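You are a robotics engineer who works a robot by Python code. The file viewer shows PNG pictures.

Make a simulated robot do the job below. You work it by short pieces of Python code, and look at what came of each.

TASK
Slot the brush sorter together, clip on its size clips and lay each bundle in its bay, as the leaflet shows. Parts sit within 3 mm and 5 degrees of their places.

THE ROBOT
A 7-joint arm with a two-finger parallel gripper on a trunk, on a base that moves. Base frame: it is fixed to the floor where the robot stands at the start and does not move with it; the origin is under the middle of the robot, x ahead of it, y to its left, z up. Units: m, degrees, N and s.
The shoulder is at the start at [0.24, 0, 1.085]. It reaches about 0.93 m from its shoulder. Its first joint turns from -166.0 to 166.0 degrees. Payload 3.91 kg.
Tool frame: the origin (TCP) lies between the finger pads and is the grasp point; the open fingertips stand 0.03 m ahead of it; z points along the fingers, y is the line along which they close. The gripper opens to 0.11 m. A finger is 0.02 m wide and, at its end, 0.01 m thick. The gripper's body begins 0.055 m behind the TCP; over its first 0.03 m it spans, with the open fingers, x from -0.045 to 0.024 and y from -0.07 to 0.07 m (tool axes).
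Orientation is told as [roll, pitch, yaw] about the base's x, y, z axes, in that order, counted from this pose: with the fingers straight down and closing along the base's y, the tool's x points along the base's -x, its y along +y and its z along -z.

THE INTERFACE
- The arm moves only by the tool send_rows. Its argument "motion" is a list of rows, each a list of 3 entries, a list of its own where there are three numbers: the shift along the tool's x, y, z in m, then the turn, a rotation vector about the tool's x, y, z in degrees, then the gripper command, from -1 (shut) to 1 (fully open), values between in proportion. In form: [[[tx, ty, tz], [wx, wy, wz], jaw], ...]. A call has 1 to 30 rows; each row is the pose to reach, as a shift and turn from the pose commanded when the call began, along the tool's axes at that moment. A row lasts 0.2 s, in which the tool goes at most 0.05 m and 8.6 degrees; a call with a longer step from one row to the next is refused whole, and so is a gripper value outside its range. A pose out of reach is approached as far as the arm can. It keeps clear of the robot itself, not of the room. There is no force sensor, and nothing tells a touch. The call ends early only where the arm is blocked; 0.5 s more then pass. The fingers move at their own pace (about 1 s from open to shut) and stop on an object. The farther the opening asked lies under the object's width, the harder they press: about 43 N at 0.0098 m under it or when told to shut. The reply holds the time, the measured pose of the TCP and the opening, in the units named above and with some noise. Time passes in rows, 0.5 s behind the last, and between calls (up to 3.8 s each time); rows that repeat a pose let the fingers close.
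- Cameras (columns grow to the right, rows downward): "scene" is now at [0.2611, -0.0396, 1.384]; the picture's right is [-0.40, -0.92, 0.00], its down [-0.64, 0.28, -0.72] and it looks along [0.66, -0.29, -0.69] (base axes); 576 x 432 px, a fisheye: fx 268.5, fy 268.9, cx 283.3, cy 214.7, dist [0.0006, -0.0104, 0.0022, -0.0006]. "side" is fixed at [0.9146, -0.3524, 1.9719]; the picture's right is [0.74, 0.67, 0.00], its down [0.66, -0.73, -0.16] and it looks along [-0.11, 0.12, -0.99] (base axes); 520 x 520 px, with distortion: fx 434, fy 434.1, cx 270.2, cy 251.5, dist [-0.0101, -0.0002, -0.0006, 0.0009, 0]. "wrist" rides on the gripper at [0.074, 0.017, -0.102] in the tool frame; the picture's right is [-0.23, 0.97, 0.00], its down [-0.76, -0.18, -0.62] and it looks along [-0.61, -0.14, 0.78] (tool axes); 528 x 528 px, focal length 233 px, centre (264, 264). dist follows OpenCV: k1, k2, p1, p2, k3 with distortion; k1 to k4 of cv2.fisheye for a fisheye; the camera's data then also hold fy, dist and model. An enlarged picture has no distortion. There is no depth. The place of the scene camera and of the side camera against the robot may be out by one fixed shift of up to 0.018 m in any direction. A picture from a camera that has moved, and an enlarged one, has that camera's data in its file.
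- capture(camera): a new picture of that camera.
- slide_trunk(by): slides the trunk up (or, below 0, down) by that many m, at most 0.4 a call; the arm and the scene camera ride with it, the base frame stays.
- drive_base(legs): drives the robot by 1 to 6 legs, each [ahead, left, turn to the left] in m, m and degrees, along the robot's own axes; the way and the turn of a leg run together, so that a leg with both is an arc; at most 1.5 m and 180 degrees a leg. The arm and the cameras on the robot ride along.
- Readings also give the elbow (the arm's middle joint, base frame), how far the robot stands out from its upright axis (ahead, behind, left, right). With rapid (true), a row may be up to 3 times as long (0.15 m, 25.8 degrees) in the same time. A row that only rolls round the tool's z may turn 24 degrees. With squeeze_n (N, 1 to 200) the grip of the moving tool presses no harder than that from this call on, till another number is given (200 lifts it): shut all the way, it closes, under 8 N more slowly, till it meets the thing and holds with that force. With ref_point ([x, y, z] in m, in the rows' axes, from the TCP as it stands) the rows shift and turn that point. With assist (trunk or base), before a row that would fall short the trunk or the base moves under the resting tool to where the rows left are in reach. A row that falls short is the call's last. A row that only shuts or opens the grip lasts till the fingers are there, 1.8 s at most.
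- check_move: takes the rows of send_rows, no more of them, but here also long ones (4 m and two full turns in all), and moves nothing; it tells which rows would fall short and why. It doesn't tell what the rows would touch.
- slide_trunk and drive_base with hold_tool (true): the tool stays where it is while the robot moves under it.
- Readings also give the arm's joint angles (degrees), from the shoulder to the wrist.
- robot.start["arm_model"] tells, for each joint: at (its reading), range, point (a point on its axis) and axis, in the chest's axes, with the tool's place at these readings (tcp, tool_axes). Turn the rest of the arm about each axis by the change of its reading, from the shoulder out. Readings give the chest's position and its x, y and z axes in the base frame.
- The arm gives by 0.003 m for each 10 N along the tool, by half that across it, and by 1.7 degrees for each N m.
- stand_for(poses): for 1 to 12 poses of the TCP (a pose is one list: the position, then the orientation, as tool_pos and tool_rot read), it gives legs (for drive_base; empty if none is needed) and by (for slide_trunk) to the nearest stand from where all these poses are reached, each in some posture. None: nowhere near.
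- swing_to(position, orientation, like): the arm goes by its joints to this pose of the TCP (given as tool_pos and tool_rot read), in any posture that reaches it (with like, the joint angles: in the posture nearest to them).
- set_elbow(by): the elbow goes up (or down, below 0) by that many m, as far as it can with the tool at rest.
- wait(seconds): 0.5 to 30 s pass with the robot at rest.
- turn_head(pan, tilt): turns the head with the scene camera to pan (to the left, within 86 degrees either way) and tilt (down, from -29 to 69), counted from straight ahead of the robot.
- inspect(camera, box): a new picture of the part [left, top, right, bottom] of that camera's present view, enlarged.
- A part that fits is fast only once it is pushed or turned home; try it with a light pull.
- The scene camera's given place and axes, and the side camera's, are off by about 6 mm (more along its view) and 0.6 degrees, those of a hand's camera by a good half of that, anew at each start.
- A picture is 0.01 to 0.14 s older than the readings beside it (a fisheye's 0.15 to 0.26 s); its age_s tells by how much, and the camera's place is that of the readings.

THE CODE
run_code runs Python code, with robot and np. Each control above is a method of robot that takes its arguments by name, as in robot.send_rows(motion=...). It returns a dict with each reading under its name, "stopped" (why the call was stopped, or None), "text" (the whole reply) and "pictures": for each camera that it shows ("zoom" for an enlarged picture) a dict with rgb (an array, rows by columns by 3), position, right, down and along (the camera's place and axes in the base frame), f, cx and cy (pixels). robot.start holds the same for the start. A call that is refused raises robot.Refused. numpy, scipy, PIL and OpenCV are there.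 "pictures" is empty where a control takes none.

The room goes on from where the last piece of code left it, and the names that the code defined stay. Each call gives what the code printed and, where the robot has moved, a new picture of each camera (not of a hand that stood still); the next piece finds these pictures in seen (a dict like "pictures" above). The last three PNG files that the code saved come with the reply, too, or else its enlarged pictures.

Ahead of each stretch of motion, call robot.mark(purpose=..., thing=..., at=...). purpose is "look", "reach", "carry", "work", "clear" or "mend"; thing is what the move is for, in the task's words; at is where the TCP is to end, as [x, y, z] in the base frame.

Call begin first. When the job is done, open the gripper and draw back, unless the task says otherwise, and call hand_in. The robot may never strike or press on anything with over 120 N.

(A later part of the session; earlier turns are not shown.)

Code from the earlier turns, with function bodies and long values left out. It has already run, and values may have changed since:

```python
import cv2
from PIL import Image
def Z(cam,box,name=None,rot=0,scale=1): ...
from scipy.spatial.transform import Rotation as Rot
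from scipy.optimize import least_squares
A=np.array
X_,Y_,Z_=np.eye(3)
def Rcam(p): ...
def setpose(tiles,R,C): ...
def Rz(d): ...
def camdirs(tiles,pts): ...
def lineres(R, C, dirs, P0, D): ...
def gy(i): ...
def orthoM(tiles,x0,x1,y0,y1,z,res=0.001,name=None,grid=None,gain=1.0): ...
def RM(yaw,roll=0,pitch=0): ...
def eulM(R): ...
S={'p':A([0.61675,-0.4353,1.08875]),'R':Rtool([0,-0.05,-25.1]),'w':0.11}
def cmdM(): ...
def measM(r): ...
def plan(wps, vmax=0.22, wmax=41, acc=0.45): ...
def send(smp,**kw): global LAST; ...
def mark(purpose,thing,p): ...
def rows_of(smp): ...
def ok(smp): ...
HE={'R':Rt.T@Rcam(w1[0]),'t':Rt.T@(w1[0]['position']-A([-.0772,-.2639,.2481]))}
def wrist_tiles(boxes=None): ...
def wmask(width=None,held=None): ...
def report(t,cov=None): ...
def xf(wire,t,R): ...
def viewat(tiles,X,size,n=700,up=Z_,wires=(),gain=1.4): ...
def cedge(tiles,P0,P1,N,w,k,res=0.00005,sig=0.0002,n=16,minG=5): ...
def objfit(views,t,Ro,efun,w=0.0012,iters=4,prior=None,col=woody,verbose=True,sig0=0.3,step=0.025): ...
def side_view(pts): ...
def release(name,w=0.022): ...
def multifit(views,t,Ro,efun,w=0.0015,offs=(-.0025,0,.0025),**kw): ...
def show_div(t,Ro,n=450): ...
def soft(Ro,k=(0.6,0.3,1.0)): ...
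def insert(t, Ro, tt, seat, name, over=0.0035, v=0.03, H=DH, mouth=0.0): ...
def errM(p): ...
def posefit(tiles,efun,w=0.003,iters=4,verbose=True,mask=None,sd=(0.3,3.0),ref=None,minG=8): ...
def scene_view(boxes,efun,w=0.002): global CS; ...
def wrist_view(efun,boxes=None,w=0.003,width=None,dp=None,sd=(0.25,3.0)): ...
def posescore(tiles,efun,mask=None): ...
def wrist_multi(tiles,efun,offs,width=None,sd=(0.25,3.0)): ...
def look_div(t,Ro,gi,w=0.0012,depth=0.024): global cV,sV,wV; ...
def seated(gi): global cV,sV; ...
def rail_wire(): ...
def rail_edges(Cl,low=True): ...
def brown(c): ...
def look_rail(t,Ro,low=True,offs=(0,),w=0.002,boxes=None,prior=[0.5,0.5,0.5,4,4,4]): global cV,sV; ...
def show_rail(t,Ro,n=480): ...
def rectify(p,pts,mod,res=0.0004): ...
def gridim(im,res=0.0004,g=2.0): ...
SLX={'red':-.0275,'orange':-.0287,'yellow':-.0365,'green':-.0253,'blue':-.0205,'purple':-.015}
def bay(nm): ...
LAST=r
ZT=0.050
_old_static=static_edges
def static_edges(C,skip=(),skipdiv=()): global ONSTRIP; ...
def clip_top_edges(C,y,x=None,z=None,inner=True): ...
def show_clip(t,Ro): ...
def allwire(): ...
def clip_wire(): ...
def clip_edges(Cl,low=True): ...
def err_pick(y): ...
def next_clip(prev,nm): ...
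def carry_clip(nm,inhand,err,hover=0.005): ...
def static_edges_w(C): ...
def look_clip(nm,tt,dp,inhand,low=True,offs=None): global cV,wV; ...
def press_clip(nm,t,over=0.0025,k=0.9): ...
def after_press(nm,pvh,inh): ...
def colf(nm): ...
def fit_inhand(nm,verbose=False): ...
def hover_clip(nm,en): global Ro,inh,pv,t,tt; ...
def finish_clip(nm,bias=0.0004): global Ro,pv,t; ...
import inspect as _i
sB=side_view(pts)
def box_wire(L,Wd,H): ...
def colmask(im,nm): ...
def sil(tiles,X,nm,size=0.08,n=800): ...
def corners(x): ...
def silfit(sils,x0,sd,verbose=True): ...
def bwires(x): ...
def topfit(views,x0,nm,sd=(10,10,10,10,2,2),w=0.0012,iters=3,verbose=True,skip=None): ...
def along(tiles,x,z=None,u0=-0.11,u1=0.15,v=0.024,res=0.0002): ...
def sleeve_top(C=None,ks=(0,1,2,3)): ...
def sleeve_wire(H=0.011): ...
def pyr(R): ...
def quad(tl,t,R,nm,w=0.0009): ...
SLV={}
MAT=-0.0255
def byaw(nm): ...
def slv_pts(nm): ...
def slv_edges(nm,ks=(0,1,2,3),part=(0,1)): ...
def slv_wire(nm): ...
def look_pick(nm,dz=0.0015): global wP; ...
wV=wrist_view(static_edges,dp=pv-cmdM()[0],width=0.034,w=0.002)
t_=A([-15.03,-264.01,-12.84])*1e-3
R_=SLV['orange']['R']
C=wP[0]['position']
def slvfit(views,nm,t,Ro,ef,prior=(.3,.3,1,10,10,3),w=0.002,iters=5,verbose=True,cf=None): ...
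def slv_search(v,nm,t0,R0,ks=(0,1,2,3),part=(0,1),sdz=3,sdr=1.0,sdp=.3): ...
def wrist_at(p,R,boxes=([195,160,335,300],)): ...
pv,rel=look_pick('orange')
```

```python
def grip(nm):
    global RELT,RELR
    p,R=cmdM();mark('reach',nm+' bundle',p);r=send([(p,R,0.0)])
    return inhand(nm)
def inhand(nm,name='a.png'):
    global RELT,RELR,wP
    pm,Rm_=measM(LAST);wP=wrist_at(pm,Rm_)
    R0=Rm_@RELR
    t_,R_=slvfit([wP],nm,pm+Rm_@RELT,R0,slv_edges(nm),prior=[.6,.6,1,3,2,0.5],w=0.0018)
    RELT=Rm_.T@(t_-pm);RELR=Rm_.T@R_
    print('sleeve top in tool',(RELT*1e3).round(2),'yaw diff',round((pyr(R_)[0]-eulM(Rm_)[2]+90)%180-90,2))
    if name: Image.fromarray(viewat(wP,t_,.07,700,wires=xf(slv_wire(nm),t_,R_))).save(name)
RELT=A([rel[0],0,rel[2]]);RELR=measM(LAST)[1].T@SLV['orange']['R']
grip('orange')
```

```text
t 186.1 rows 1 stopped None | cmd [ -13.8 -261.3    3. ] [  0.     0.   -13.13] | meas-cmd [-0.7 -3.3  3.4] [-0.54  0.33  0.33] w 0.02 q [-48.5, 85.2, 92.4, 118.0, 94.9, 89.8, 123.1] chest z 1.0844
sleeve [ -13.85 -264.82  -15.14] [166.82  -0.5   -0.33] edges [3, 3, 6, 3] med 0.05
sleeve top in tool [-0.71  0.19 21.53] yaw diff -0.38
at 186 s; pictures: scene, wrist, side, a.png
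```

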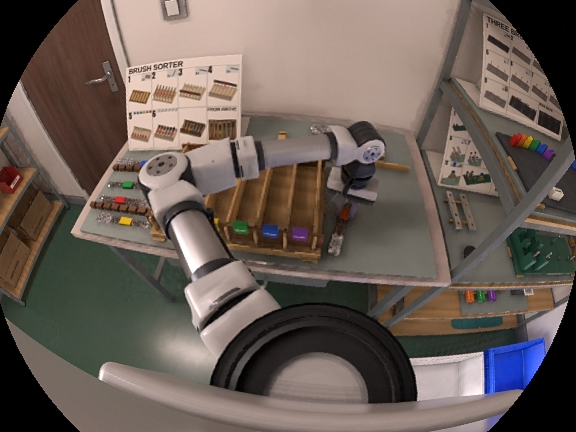

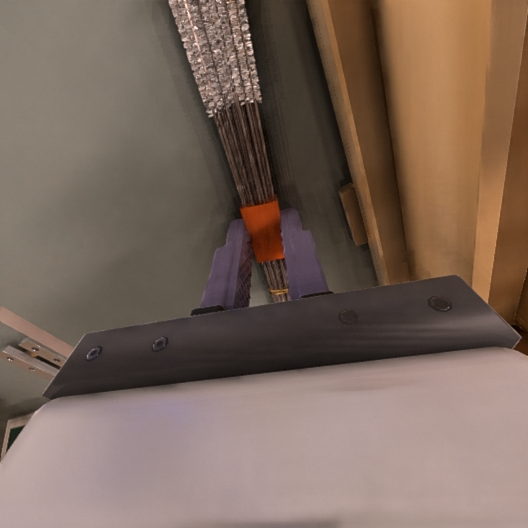

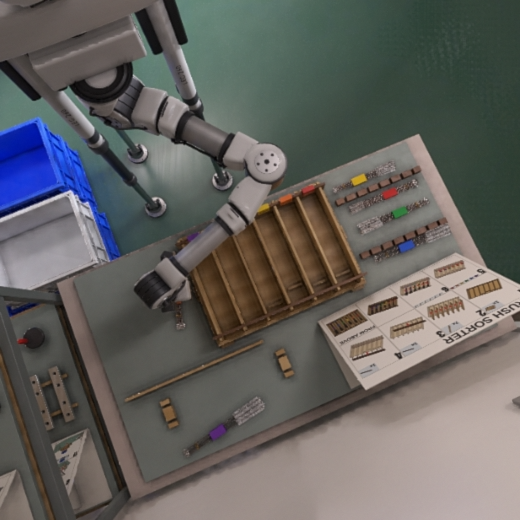

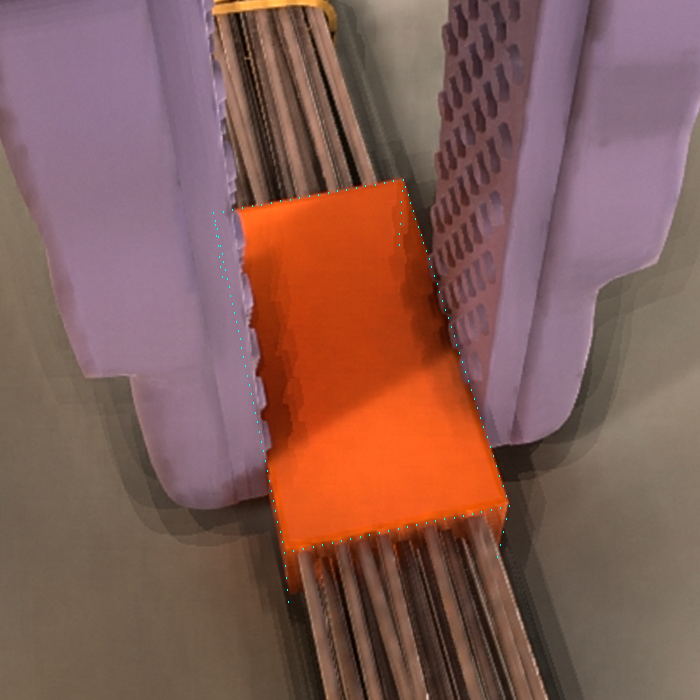

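```python
def rest_t(nm): return A([SLX[nm],bay(nm),SLV[nm]['t'][2]-MAT])
def place_pose(nm,e,lift):
    yd=(pyr(RM(180)@RELR)[0]+90)%180-90
    Rp=RM(180-yd);return rest_t(nm)+Z_*lift-Rp@RELT-e,Rp
print(SLX)
eb=A([-0.001,-0.005,0.0035])
h,Rp=place_pose('orange',eb,0.068);p,R=cmdM()
smp=plan([dict(p=p+Z_*0.025,v=0.12,blend=0.01),dict(p=[p[0],p[1],0.110],R=Rz(28)@R,blend=0.025),dict(p=h,R=Rp,dir=1)])
print(len(smp),h,eulM(Rp),ok(smp))
print(robot.check_move(motion=rows_of(smp[::2]+smp[-1:]))['text'][:600])
```

```text
{'red': -0.0275, 'orange': -0.0287, 'yellow': -0.0365, 'green': -0.0253, 'blue': -0.0205, 'purple': -0.015}
27 [-0.02699151  0.10044573  0.09807394] [  0.     0.   180.38] True
every row is in reach
at 186 s; pictures: scene, wrist, side
```

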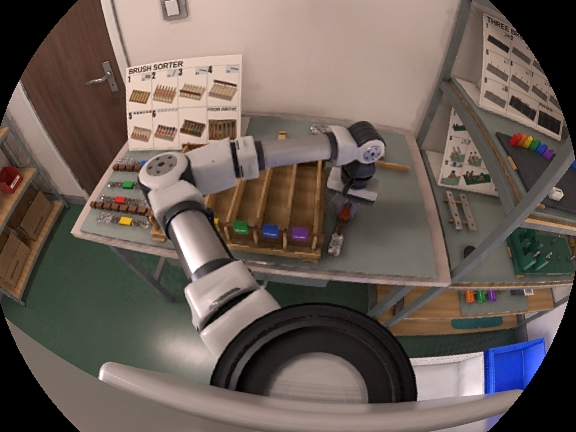

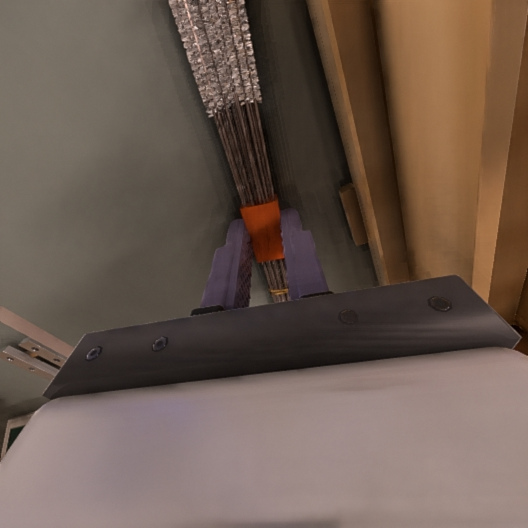

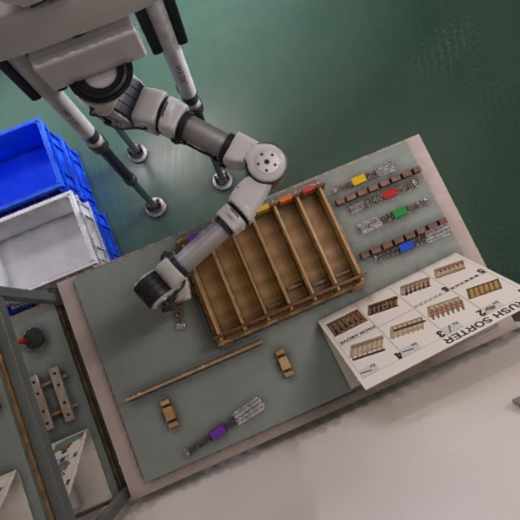

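```python
mark('carry','orange bundle',h);r=send(smp);inhand('orange','b.png')
sV=side_view([[0.09,0.095,0.07],[-0.03,0.095,0.07],[-0.11,0.095,0.07]])
orthoM(sV,-0.15,0.14,0.04,0.15,0.074,res=0.0003,name='a.png',grid=0.01,gain=1.6)
```

```text
t 191.8 rows 27 stopped None | cmd [-27.  100.4  98.1] [  0.     0.   180.38] | meas-cmd [ 0.1 -1.8  1.3] [-0.2   0.3   0.12] w 0.02 q [-86.7, 95.7, 85.7, 103.8, 83.2, 93.0, -18.1] chest z 1.0855
sleeve [-28.16  98.44  77.4 ] [ 0.11 -0.26 -1.07] edges [3, 3, 5, 3] med 0.03
sleeve top in tool [-1.19  0.12 22.01] yaw diff -0.39
at 192 s; pictures: scene, wrist, side, b.png, a.png
```

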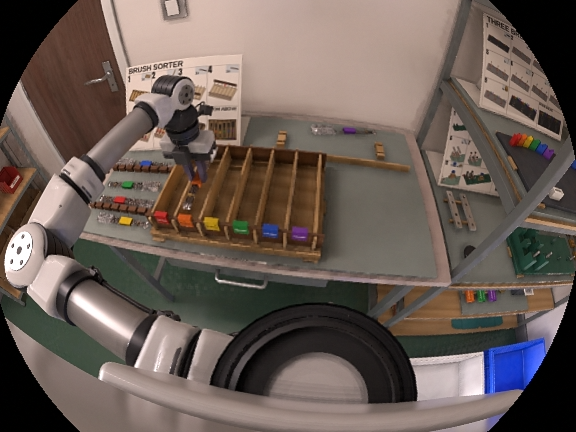

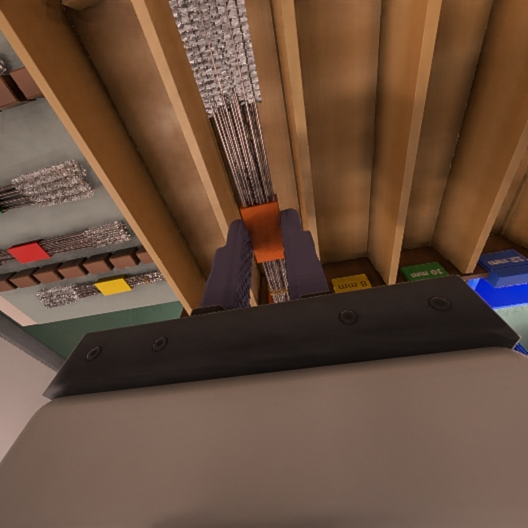

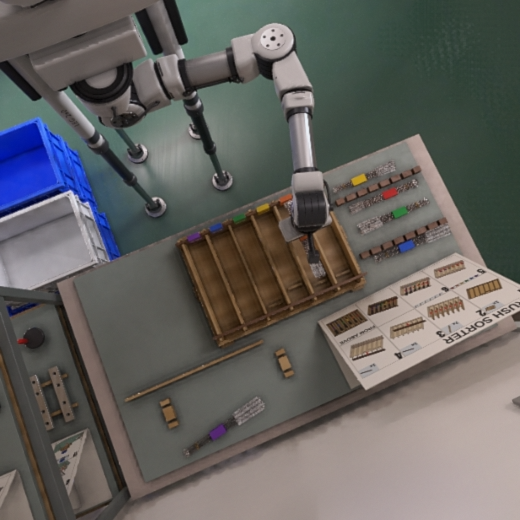

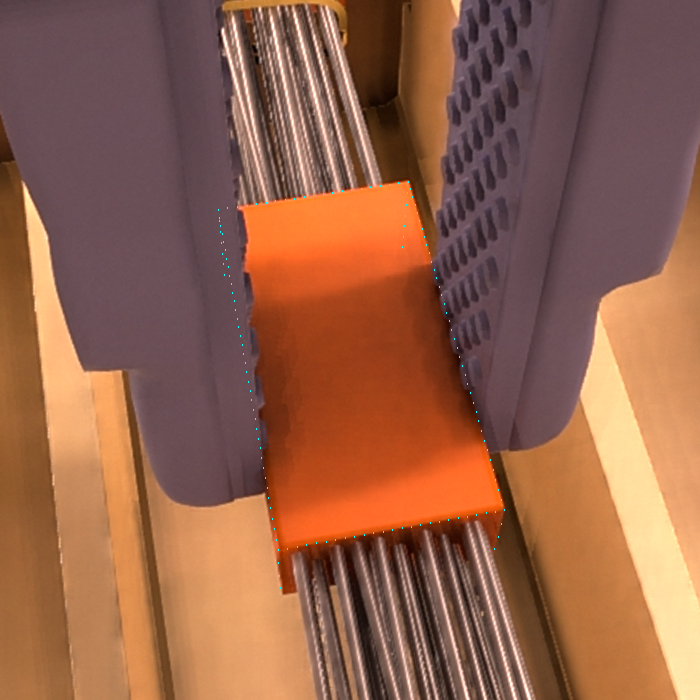

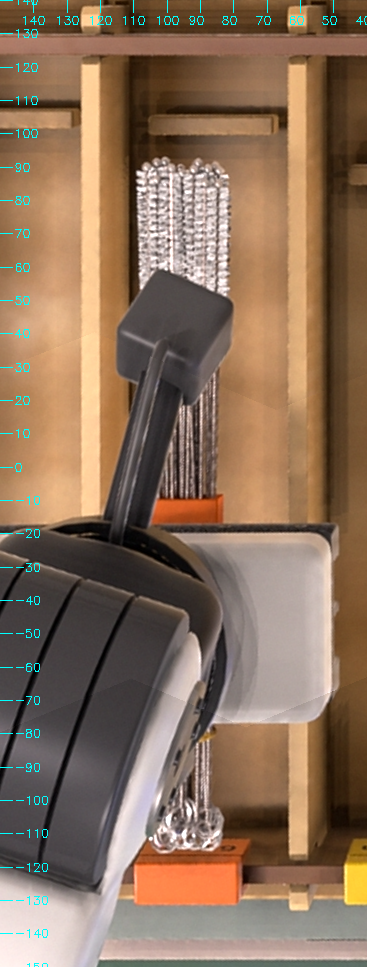

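```python
def div_edges(C):
    E=[]
    for i in range(7):
        y=gy(i)
        if abs(y-C[1])>0.17: continue
        for s in(-1,1): E.append((A([-0.11,y+s*0.003,ZT]),A([min(0.11,C[0]+0.02),y+s*0.003,ZT]),Y_,0,1.0))
    return E
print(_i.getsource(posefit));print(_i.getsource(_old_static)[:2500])
wV=wrist_view(static_edges,dp=eb,width=0.020,w=0.002);pv,Rv=report(wV)
print('sleeve off',((pv+Rv@RELT-rest_t('orange'))*1e3).round(2),pyr(Rv@RELR))
```

```text
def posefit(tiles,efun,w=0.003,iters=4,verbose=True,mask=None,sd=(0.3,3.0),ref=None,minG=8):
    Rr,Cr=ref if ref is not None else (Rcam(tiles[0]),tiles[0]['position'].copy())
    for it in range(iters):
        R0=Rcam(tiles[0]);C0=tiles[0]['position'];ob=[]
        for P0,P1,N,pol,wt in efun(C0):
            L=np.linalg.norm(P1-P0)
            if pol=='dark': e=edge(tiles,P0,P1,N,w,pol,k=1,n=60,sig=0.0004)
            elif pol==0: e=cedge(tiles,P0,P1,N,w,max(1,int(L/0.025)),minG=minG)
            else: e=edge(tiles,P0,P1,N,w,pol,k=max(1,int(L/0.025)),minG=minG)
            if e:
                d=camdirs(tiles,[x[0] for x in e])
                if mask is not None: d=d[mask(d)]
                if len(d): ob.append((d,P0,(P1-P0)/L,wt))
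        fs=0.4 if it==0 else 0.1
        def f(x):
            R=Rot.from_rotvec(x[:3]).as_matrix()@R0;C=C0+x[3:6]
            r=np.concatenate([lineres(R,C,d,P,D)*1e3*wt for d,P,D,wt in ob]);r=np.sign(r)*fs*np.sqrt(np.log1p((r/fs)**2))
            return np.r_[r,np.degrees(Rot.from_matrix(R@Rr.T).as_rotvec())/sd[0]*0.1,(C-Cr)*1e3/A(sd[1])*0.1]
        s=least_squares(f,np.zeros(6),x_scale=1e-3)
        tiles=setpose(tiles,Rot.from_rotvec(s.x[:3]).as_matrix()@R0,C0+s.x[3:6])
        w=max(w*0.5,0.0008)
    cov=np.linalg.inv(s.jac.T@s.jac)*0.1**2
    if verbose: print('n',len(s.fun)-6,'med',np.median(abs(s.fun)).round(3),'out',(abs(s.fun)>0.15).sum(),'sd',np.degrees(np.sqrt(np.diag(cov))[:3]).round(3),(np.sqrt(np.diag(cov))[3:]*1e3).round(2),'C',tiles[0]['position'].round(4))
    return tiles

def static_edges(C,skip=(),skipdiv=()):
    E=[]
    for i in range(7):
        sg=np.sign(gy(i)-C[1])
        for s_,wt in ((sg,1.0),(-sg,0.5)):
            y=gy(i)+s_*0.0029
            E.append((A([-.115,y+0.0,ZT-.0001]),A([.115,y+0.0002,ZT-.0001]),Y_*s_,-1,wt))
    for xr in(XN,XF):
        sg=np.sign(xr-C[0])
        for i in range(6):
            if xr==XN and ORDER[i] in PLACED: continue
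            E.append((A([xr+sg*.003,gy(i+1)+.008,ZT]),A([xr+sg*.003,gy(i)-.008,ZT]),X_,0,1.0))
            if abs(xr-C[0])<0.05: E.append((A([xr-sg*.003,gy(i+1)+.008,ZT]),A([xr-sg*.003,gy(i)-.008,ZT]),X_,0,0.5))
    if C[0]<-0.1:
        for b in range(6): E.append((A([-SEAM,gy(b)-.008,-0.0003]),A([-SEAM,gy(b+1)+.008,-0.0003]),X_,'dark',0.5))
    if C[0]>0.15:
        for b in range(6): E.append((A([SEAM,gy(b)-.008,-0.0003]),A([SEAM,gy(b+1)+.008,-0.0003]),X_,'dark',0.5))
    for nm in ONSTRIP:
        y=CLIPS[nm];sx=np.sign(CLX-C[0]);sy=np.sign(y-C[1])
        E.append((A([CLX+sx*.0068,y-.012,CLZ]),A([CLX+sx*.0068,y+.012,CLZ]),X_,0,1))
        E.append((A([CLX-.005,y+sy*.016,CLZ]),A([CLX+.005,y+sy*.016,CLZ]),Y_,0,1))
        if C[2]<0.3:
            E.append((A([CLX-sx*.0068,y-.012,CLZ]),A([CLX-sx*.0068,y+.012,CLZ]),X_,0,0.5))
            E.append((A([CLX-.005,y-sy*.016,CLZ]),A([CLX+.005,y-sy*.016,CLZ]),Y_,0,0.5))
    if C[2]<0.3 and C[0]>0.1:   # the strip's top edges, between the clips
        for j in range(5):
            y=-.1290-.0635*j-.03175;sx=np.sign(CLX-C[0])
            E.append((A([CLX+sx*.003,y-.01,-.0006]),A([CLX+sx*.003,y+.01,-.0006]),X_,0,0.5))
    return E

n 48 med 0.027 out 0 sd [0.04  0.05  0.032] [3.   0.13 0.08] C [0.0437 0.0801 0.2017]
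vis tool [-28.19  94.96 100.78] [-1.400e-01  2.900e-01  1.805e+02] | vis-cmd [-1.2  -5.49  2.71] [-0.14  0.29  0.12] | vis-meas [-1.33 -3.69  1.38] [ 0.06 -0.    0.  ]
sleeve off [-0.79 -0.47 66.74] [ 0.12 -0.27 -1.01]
at 192 s; pictures: 816_zoom.png, 817_zoom.png, 818_zoom.png
```

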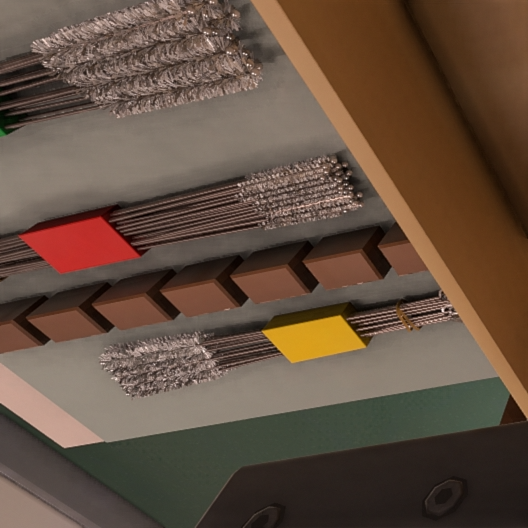

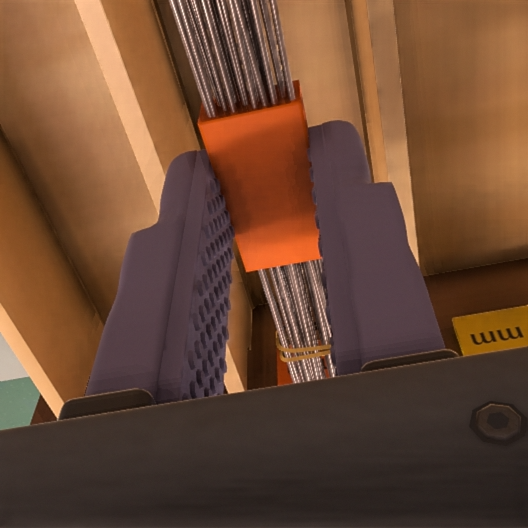

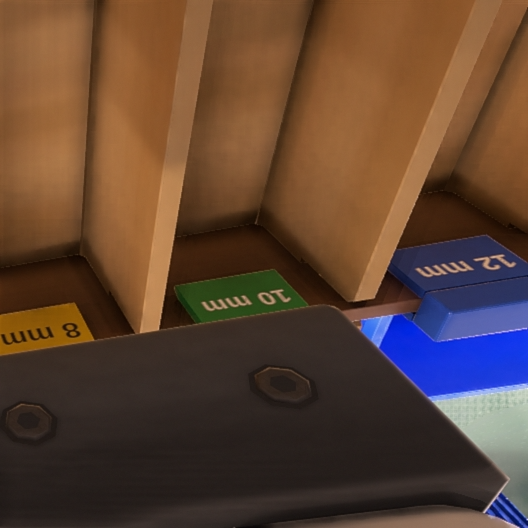

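```python
def lower(nm,off,extra=0.0005):
    p,R=cmdM();off=A(off,float)
    p1=p-A([off[0],off[1],0.012]);p2=p-off-Z_*extra
    mark('carry',nm+' bundle',p2)
    return send(plan([dict(p=p1,v=0.06,blend=0.004),dict(p=p2+Z_*0.008,v=0.09,blend=0.002),dict(p=p2,v=0.035)]))
def look_bay(nm,dp,zp):
    global wV,pv,Rv,sV
    inhand(nm,None)
    best=None;WT=wrist_tiles();p,R=cmdM();pm,Rm_=measM(LAST)
    for dy in(-.003,0,.003):
        t_=posefit(setpose(WT,Rm_@HE['R'],p+dp+Y_*dy+Rm_@HE['t']),static_edges,w=0.002,iters=4,mask=wmask(0.020),sd=(0.25,3),verbose=False);s_=posescore(t_,static_edges,wmask(0.020))
        if best is None or s_>best[0]: best=(s_,t_)
    wV=best[1];print('score',round(best[0],1));pv,Rv=report(wV)
    off=pv+Rv@RELT-rest_t(nm);print('sleeve off',(off*1e3).round(2),pyr(Rv@RELR))
    y=bay(nm);sV=side_view([[0.09,y,zp],[-0.03,y,zp],[-0.11,y,zp]])
    im=along(sV,[SLX[nm],y,0,0],z=zp+(0 if zp<0.02 else 0),v=0.034,u0=-0.115,u1=0.155)
    cv2.line(im,(0,170),(im.shape[1],170),(0,255,255),1)
    Image.fromarray(np.vstack([im,along(sB,[*SLV[nm]['t'],byaw(nm)],u0=-0.115,u1=0.155)])).save('a.png')
    return off
lower('orange',[-0.0007,-0.0005,0.0667],extra=0.0008)
off=look_bay('orange',pv-h,0.006)
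```

```text
t 193.4 rows 6 stopped None | cmd [-26.3 100.9  30.6] [  0.     0.   180.38] | meas-cmd [-1.  -3.   1.5] [0.   0.   0.12] w 0.02 q [-87.1, 91.2, 91.9, 104.8, 89.3, 87.9, -18.2] chest z 1.0856
sleeve [-28.57  97.85   9.91] [ 0.13 -0.53 -0.87] edges [3, 3, 7, 3] med 0.03
sleeve top in tool [-1.29  0.04 22.19] yaw diff -0.37
Traceback (most recent call last):
  File "code120", line 21, in <module>
    off=look_bay('orange',pv-h,0.006)
  File "code120", line 11, in look_bay
    t_=posefit(setpose(WT,Rm_@HE['R'],p+dp+Y_*dy+Rm_@HE['t']),static_edges,w=0.002,iters=4,mask=wmask(0.020),sd=(0.25,3),verbose=False);s_=posescore(t_,static_edges,wmask(0.020))
  File "code50", line 28, in posefit
    s=least_squares(f,np.zeros(6),x_scale=1e-3)
  File "code50", line 26, in f
    r=np.concatenate([lineres(R,C,d,P,D)*1e3*wt for d,P,D,wt in ob]);r=np.sign(r)*fs*np.sqrt(np.log1p((r/fs)**2))
ValueError: need at least one array to concatenate
at 193 s; pictures: scene, wrist, side, 824_zoom.png, 825_zoom.png, 826_zoom.png
```

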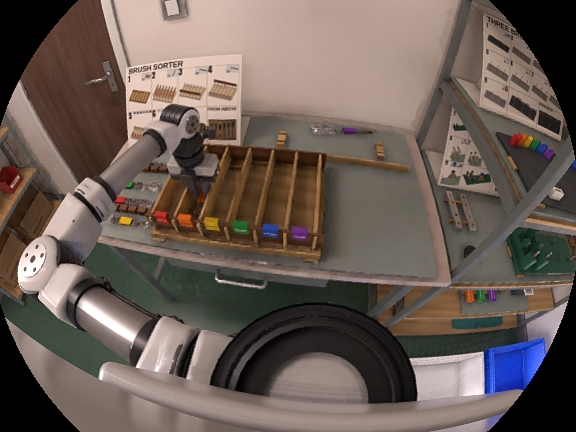

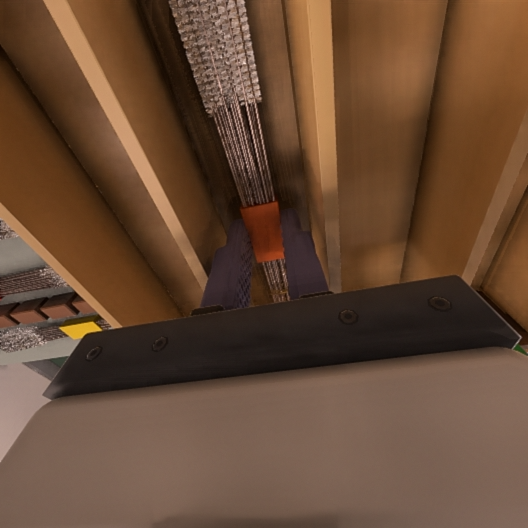

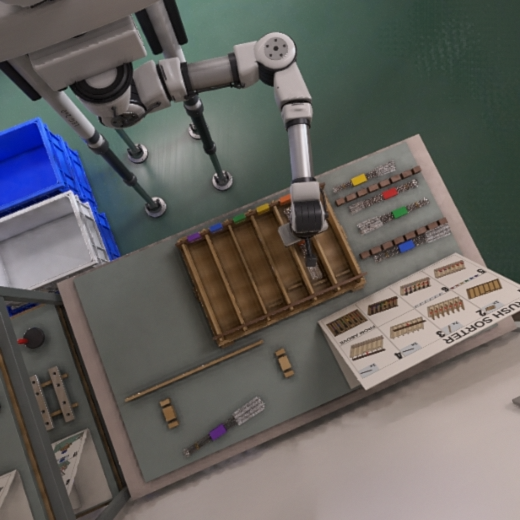

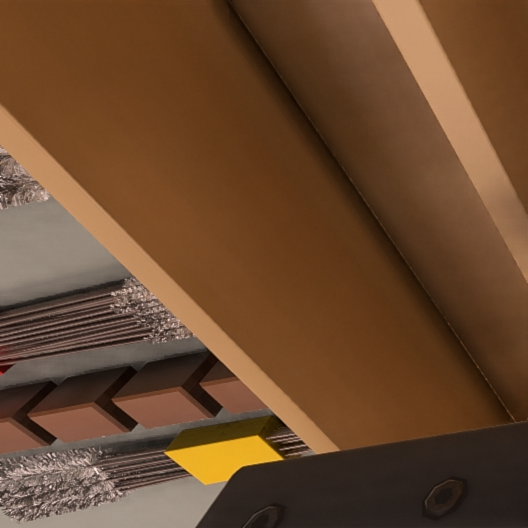

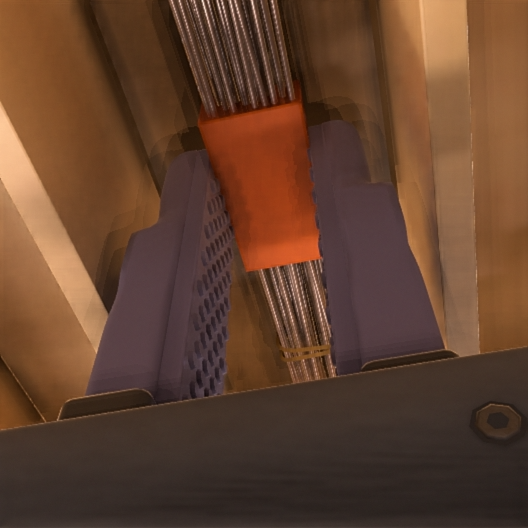

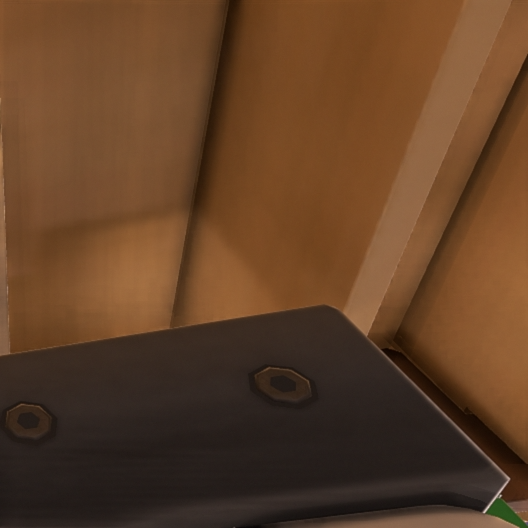

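```python
def div_edges(C):
    E=[]
    for i in range(7):
        if abs(gy(i)-C[1])>0.16: continue
        sg=np.sign(gy(i)-C[1])
        for s_,wt in ((sg,1.0),(-sg,0.6)):
            y=gy(i)+s_*0.0029;x0=-0.06 if C[2]<0.16 else -0.11
            E.append((A([x0,y,ZT-.0001]),A([x0+0.1001,y,ZT-.0001]),Y_*s_,-1,wt))
    return E
def look_bay(nm,dp,zp,ih=True):
    global wV,pv,Rv,sV
    if ih: inhand(nm,None)
    best=None;WT=wrist_tiles();p,R=cmdM();pm,Rm_=measM(LAST)
    for dy in(-.003,-.0015,0,.0015,.003):
        try: t_=posefit(setpose(WT,Rm_@HE['R'],p+dp+Y_*dy+Rm_@HE['t']),div_edges,w=0.002,iters=4,mask=wmask(0.020),sd=(0.25,3),verbose=False);s_=posescore(t_,div_edges,wmask(0.020))
        except Exception as e: continue
        if best is None or s_>best[0]: best=(s_,t_)
    wV=best[1];print('score',round(best[0],1));pv,Rv=report(wV)
    off=pv+Rv@RELT-rest_t(nm);print('sleeve off (x from kinematics)',(off*1e3).round(2),pyr(Rv@RELR))
    y=bay(nm);sV=side_view([[0.09,y,zp],[-0.03,y,zp],[-0.11,y,zp]])
    im=along(sV,[SLX[nm],y,0,0],z=zp,v=0.034,u0=-0.115,u1=0.155)
    cv2.line(im,(0,170),(im.shape[1],170),(0,255,255),1)
    Image.fromarray(np.vstack([im,along(sB,[*SLV[nm]['t'],byaw(nm)],u0=-0.115,u1=0.155)])).save('a.png')
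    Image.fromarray(viewat(wV,pv+[0.01,0,0.0],.16,800,wires=[(a,b) for a,b,*_ in div_edges(wV[0]['position'])])).save('b.png')
    return off
off=look_bay('orange',A([-0.002,-0.006,0.003]),0.006,False)
```

```text
score 15.2
vis tool [-28.18  95.76  34.46] [-8.0000e-02 -2.0000e-02  1.8023e+02] | vis-cmd [-1.89 -5.19  3.89] [-0.08 -0.02 -0.15] | vis-meas [-0.9  -2.15  2.36] [-0.08 -0.02 -0.27]
sleeve off (x from kinematics) [-0.76  0.43  0.23] [-0.13 -0.56 -0.95]
at 193 s; pictures: a.png, b.png
```

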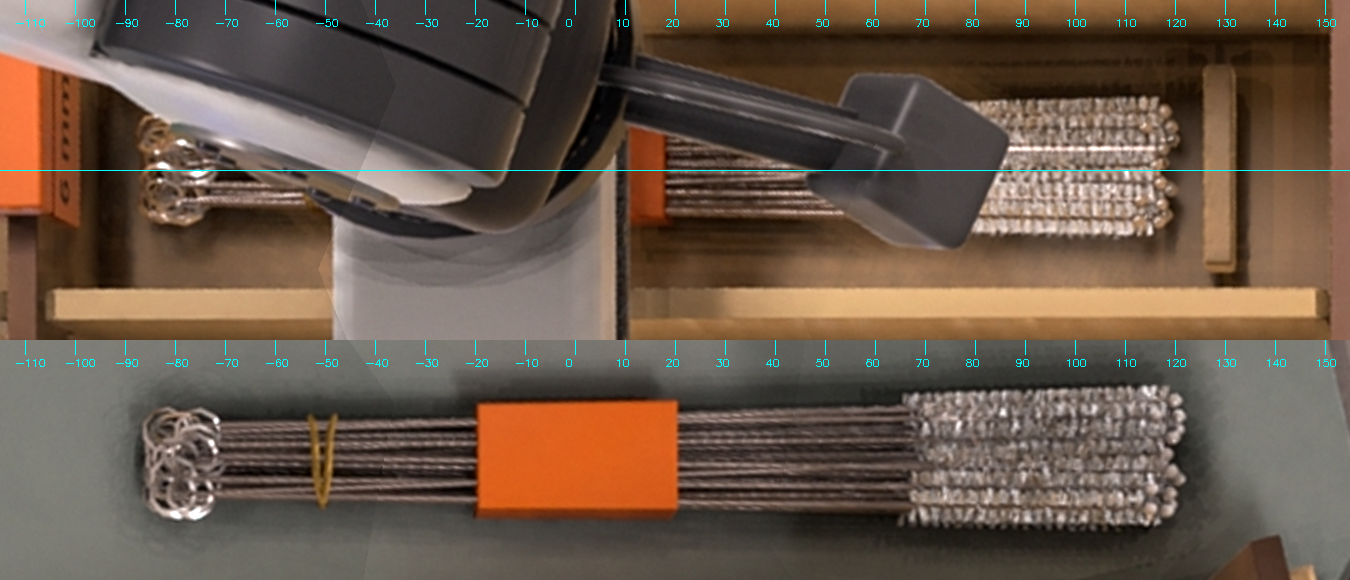

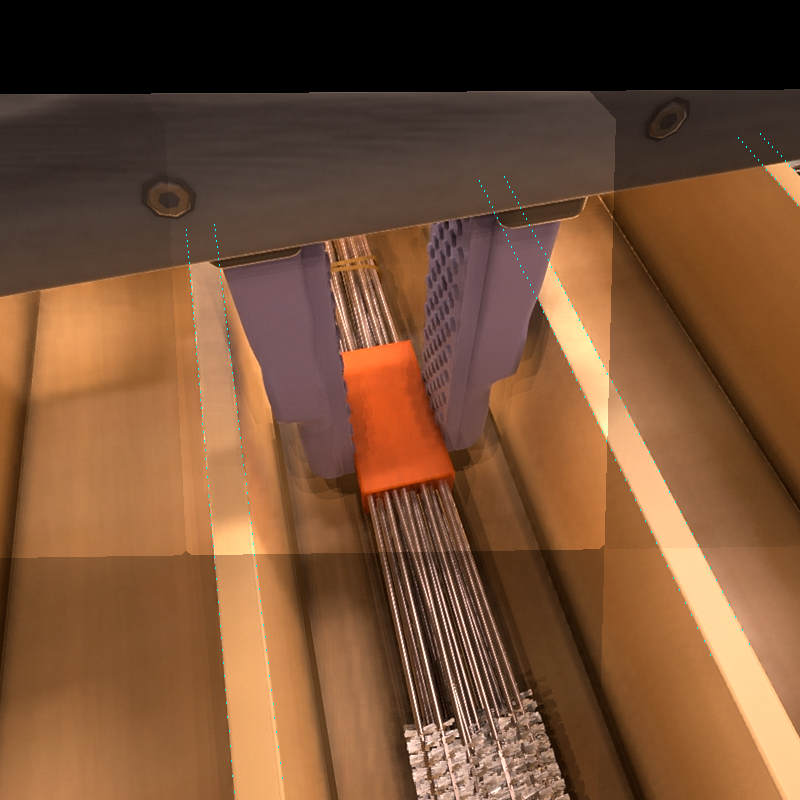

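```python
LAID=[]
def let_go(nm,w=0.0246):
    p,R=cmdM();mark('clear',nm+' bundle',p);send([(p,R,w)]);LAID.append(nm)
def reach_bundle(nm,e,w,tips=0.002,dxy=(0,0),stop_z=None,ztr=0.098):
    p,R=cmdM();g=A([*(SLV[nm]['t'][:2]+A(dxy)),MAT+(tips if stop_z is None else stop_z)+0.03])-e;Rg=RM(byaw(nm)+180+0.35)
    smp=plan([dict(p=[p[0],p[1],0.05],v=0.07),dict(p=[p[0],p[1],ztr+0.012],blend=0.016,v=0.16),dict(p=[g[0],g[1],ztr-0.008],R=Rg,w=w,blend=0.028),dict(p=g,v=0.11)])
    return smp,g
let_go('orange')
smp,g=reach_bundle('yellow',A([0,-0.005,0.0035]),0.030)
for s_ in smp: print((s_[0]*1e3).round(1),round(eulM(s_[1])[2],1),round(s_[2]*1e3,1))
print(ok(smp))
```

```text
t 194.1 rows 1 stopped None | cmd [-26.3 100.9  30.6] [  0.     0.   180.38] | meas-cmd [-1.  -3.   1.4] [0.   0.   0.12] w 0.0252 q [-87.1, 91.2, 91.9, 104.9, 89.3, 87.9, -18.2] chest z 1.0855
[-26.3 100.9  38.9] 180.4 24.6
[-26.3 100.9  53. ] 180.4 24.6
[-26.3 100.9  78.8] 180.4 24.6
[-28.7 106.8 107.3] 182.8 24.7
[-36.7 125.9 107.7] 190.8 25.2
[-44.7 145.3 105.9] 198.8 25.7
[-52.7 164.6 104.2] 206.9 26.2
[-60.8 183.9 102.4] 214.9 26.7
[-68.8 203.3 100.6] 223.0 27.1
[-76.8 222.6  98.8] 231.0 27.6
[-84.9 241.9  97.1] 239.1 28.1
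[-92.9 261.3  95.3] 247.1 28.6
[-100.9  280.6   93.5] 255.2 29.1
[-109.   299.9   91.2] 263.2 29.5
[-115.7  316.2   77.4] -90.0 29.9
[-116.8  318.9   54.4] -88.9 30.0
[-116.8  318.9   32.8] -88.9 30.0
[-116.8  318.9   11.7] -88.9 30.0
[-116.8  318.9    3. ] -88.9 30.0
True
at 194 s; pictures: scene, wrist, side
```

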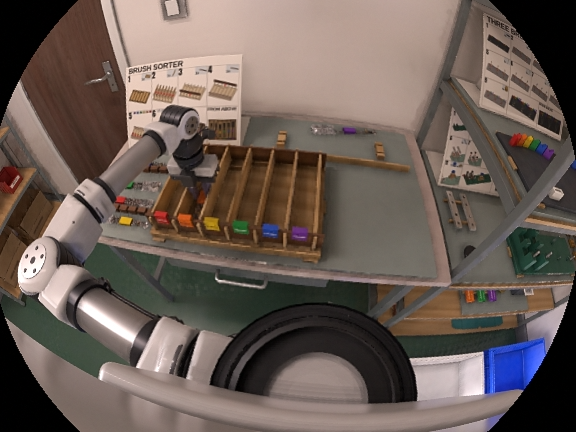

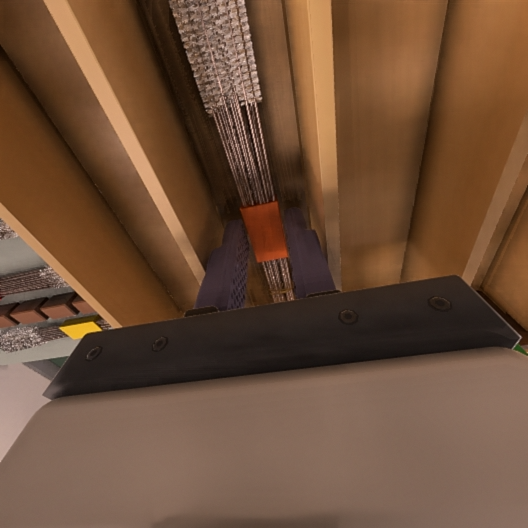

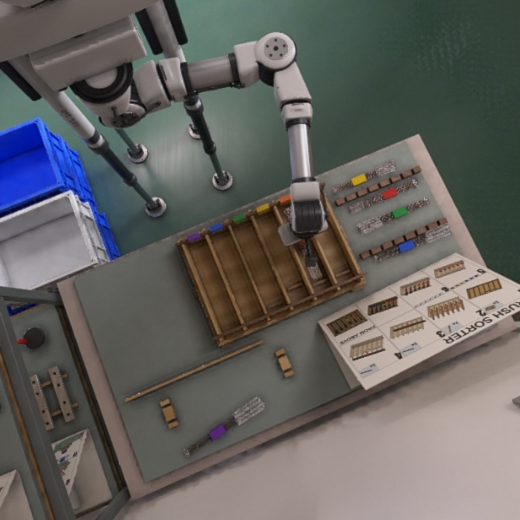

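```python
def stepw(smp,w,k):
    w0=S['w'];return [(p_,R_,w0 if i<k else w) for i,(p_,R_,_) in enumerate(smp)]
smp,g=reach_bundle('yellow',A([0.0005,-0.0055,0.0035]),0.030);smp=stepw(smp,0.030,6)
mark('reach','yellow bundle',g);r=send(smp)
pv,rel=look_pick('yellow')
```

```text
t 198.4 rows 19 stopped None | cmd [-117.3  319.4    3. ] [  0.     0.   -88.86] | meas-cmd [-0.4 -2.3  1.6] [-0.21  0.3   0.06] w 0.0301 q [-97.9, 91.4, 96.3, 80.9, 87.6, 84.4, -74.2] chest z 1.0813
sleeve [-116.51  317.18  -15.48] [ 9.049e+01 -1.000e+00  1.000e-02] edges [7, 3, 7, 3] med 0.02
true tool [-118.02  313.86    5.6 ] true-cmd [-0.69 -5.55  2.6 ] | sleeve top in tool [ 0.1   1.3  21.57] yaw diff -0.71 | tips over mat 1.1
at 198 s; pictures: scene, wrist, side, a.png
```

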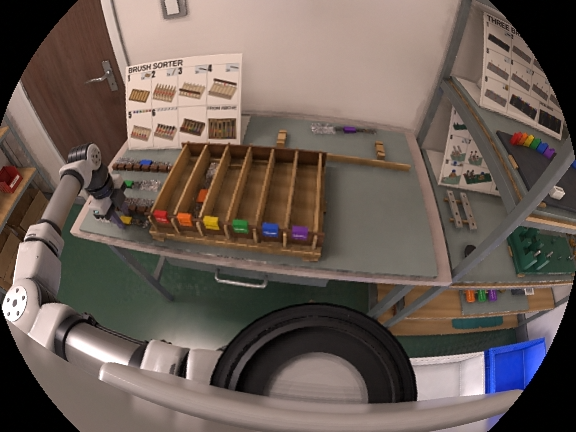

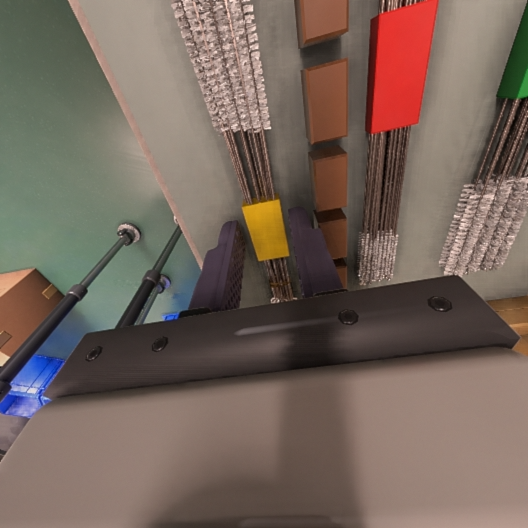

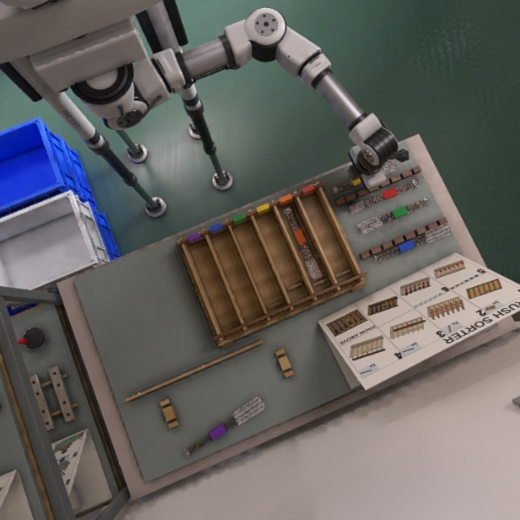

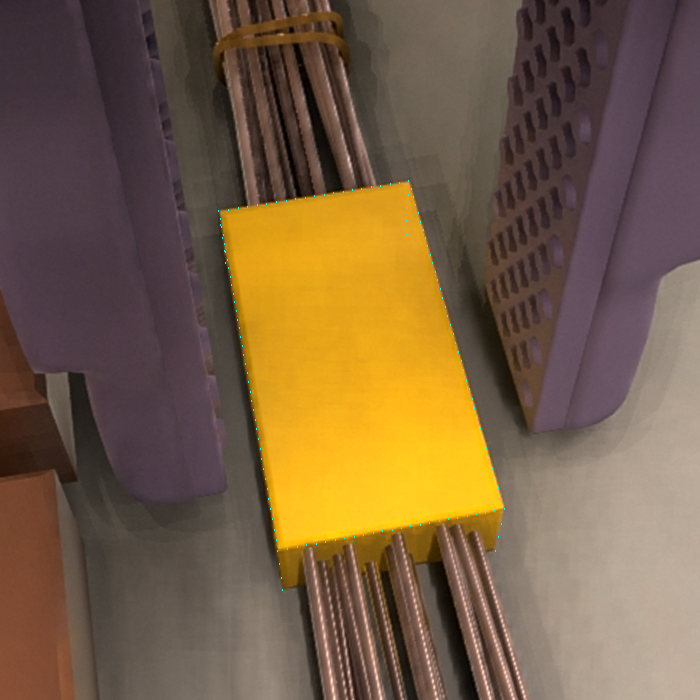

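```python
RELT=A([rel[0],0,rel[2]]);RELR=measM(LAST)[1].T@SLV['yellow']['R']
ev=pv-measM(LAST)[0]
grip('yellow')
pm,Rm_=measM(LAST)
wR=wrist_at(pm+ev,Rm_,boxes=([290,0,450,160],))
orthoM(wR,-0.095,-0.03,0.33,0.40,-0.0095,res=0.0001,name='b.png',grid=0.005,gain=1.3)
orthoM(wR,-0.095,-0.03,0.33,0.40,-0.0167,res=0.0001,name='c.png',grid=0.005,gain=1.3)
```

```text
t 199.1 rows 1 stopped None | cmd [-117.3  319.4    3. ] [  0.     0.   -88.86] | meas-cmd [-0.1 -2.3  1.6] [-0.21  0.3   0.06] w 0.0201 q [-97.9, 91.4, 96.3, 80.9, 87.6, 84.4, -74.2] chest z 1.0813
sleeve [-117.54  317.13  -17.01] [ 9.027e+01 -1.000e+00 -1.000e-02] edges [2, 3, 6, 3] med 0.01
sleeve top in tool [ 0.09  0.06 21.61] yaw diff -0.93
at 199 s; pictures: scene, wrist, side, a.png, b.png, c.png
```

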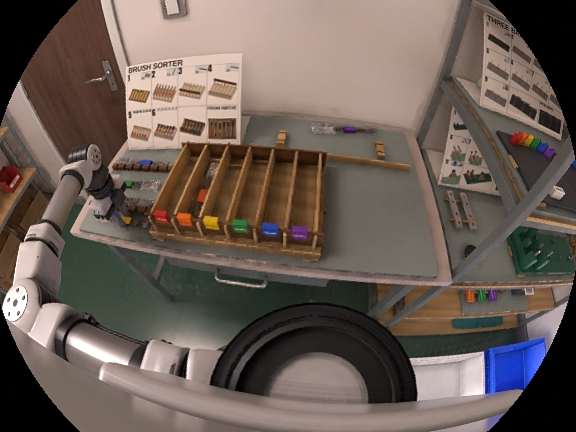

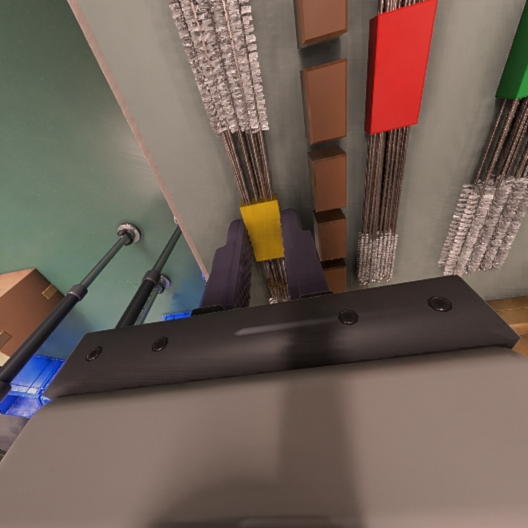

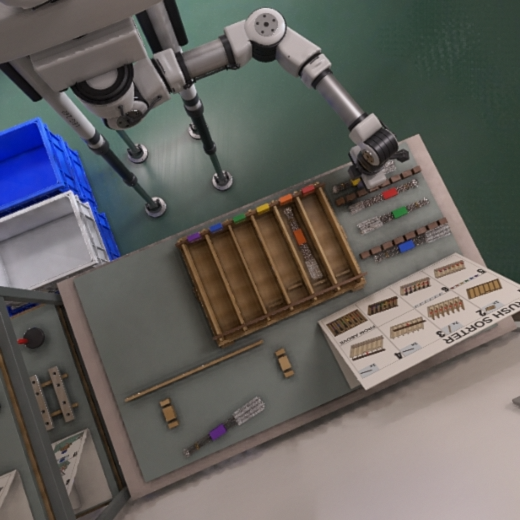

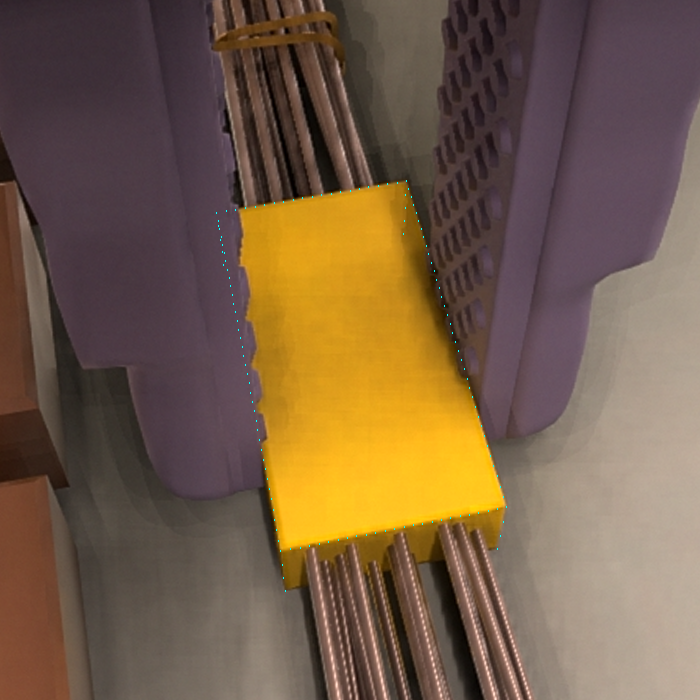

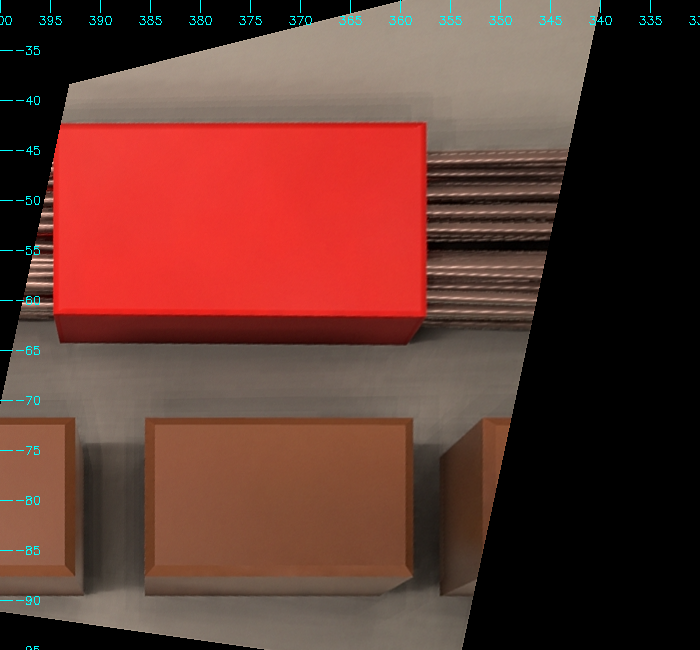

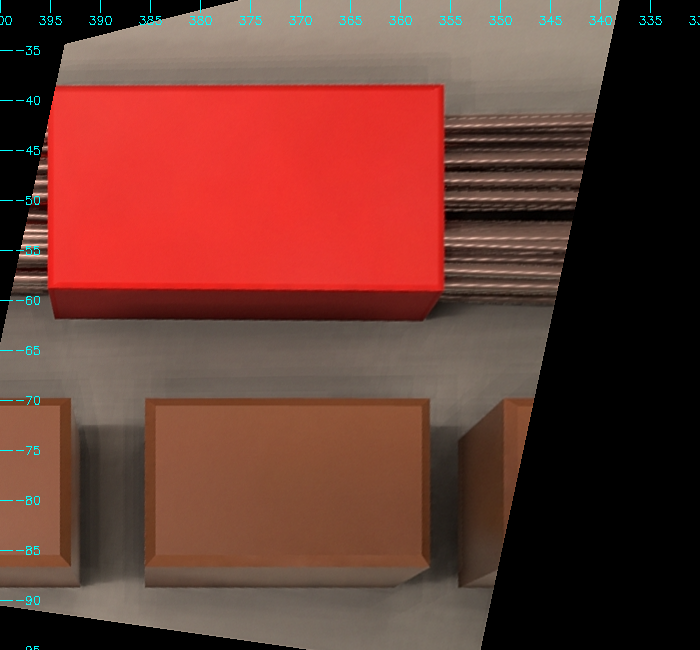

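```python
def carry_bundle(nm,e,lift=0.068,ztop=0.112,turn0=0,dirn=None,dx=0):
    global h
    h,Rp=place_pose(nm,e,lift);h=h+X_*dx;p,R=cmdM()
    w3=dict(p=h,R=Rp)
    if dirn: w3['dir']=dirn
    smp=plan([dict(p=p+Z_*0.028,v=0.11,blend=0.008),dict(p=[p[0],p[1],ztop+0.004],R=Rz(turn0)@R,blend=0.02),w3])
    assert ok(smp)
    mark('carry',nm+' bundle',h);return send(smp)
eb=A([-0.001,-0.005,0.003])
carry_bundle('yellow',eb,turn0=-14)
off=look_bay('yellow',eb,0.073)
```

```text
t 202.5 rows 15 stopped None | cmd [-35.6  36.8  96.1] [  0.     0.   180.93] | meas-cmd [-0.3 -5.  -0. ] [-0.51  0.49  0.17] w 0.0201 q [-85.0, 96.8, 85.3, 112.2, 81.3, 91.9, -28.9] chest z 1.0809
sleeve [-36.15  31.57  74.28] [ 0.23 -0.85 -0.86] edges [4, 3, 4, 3] med 0.01
sleeve top in tool [-1.200e-01  2.000e-02  2.182e+01] yaw diff -0.87
score 22.4
vis tool [-36.47  30.18  97.91] [ -0.49   0.42 181.12] | vis-cmd [-0.89 -6.63  1.78] [-0.49  0.42  0.19] | vis-meas [-0.63 -1.61  1.81] [ 0.02 -0.07  0.02]
sleeve off (x from kinematics) [-0.25 -1.78 66.57] [ 0.25 -0.91 -0.84]
at 203 s; pictures: scene, wrist, side, a.png, b.png
```

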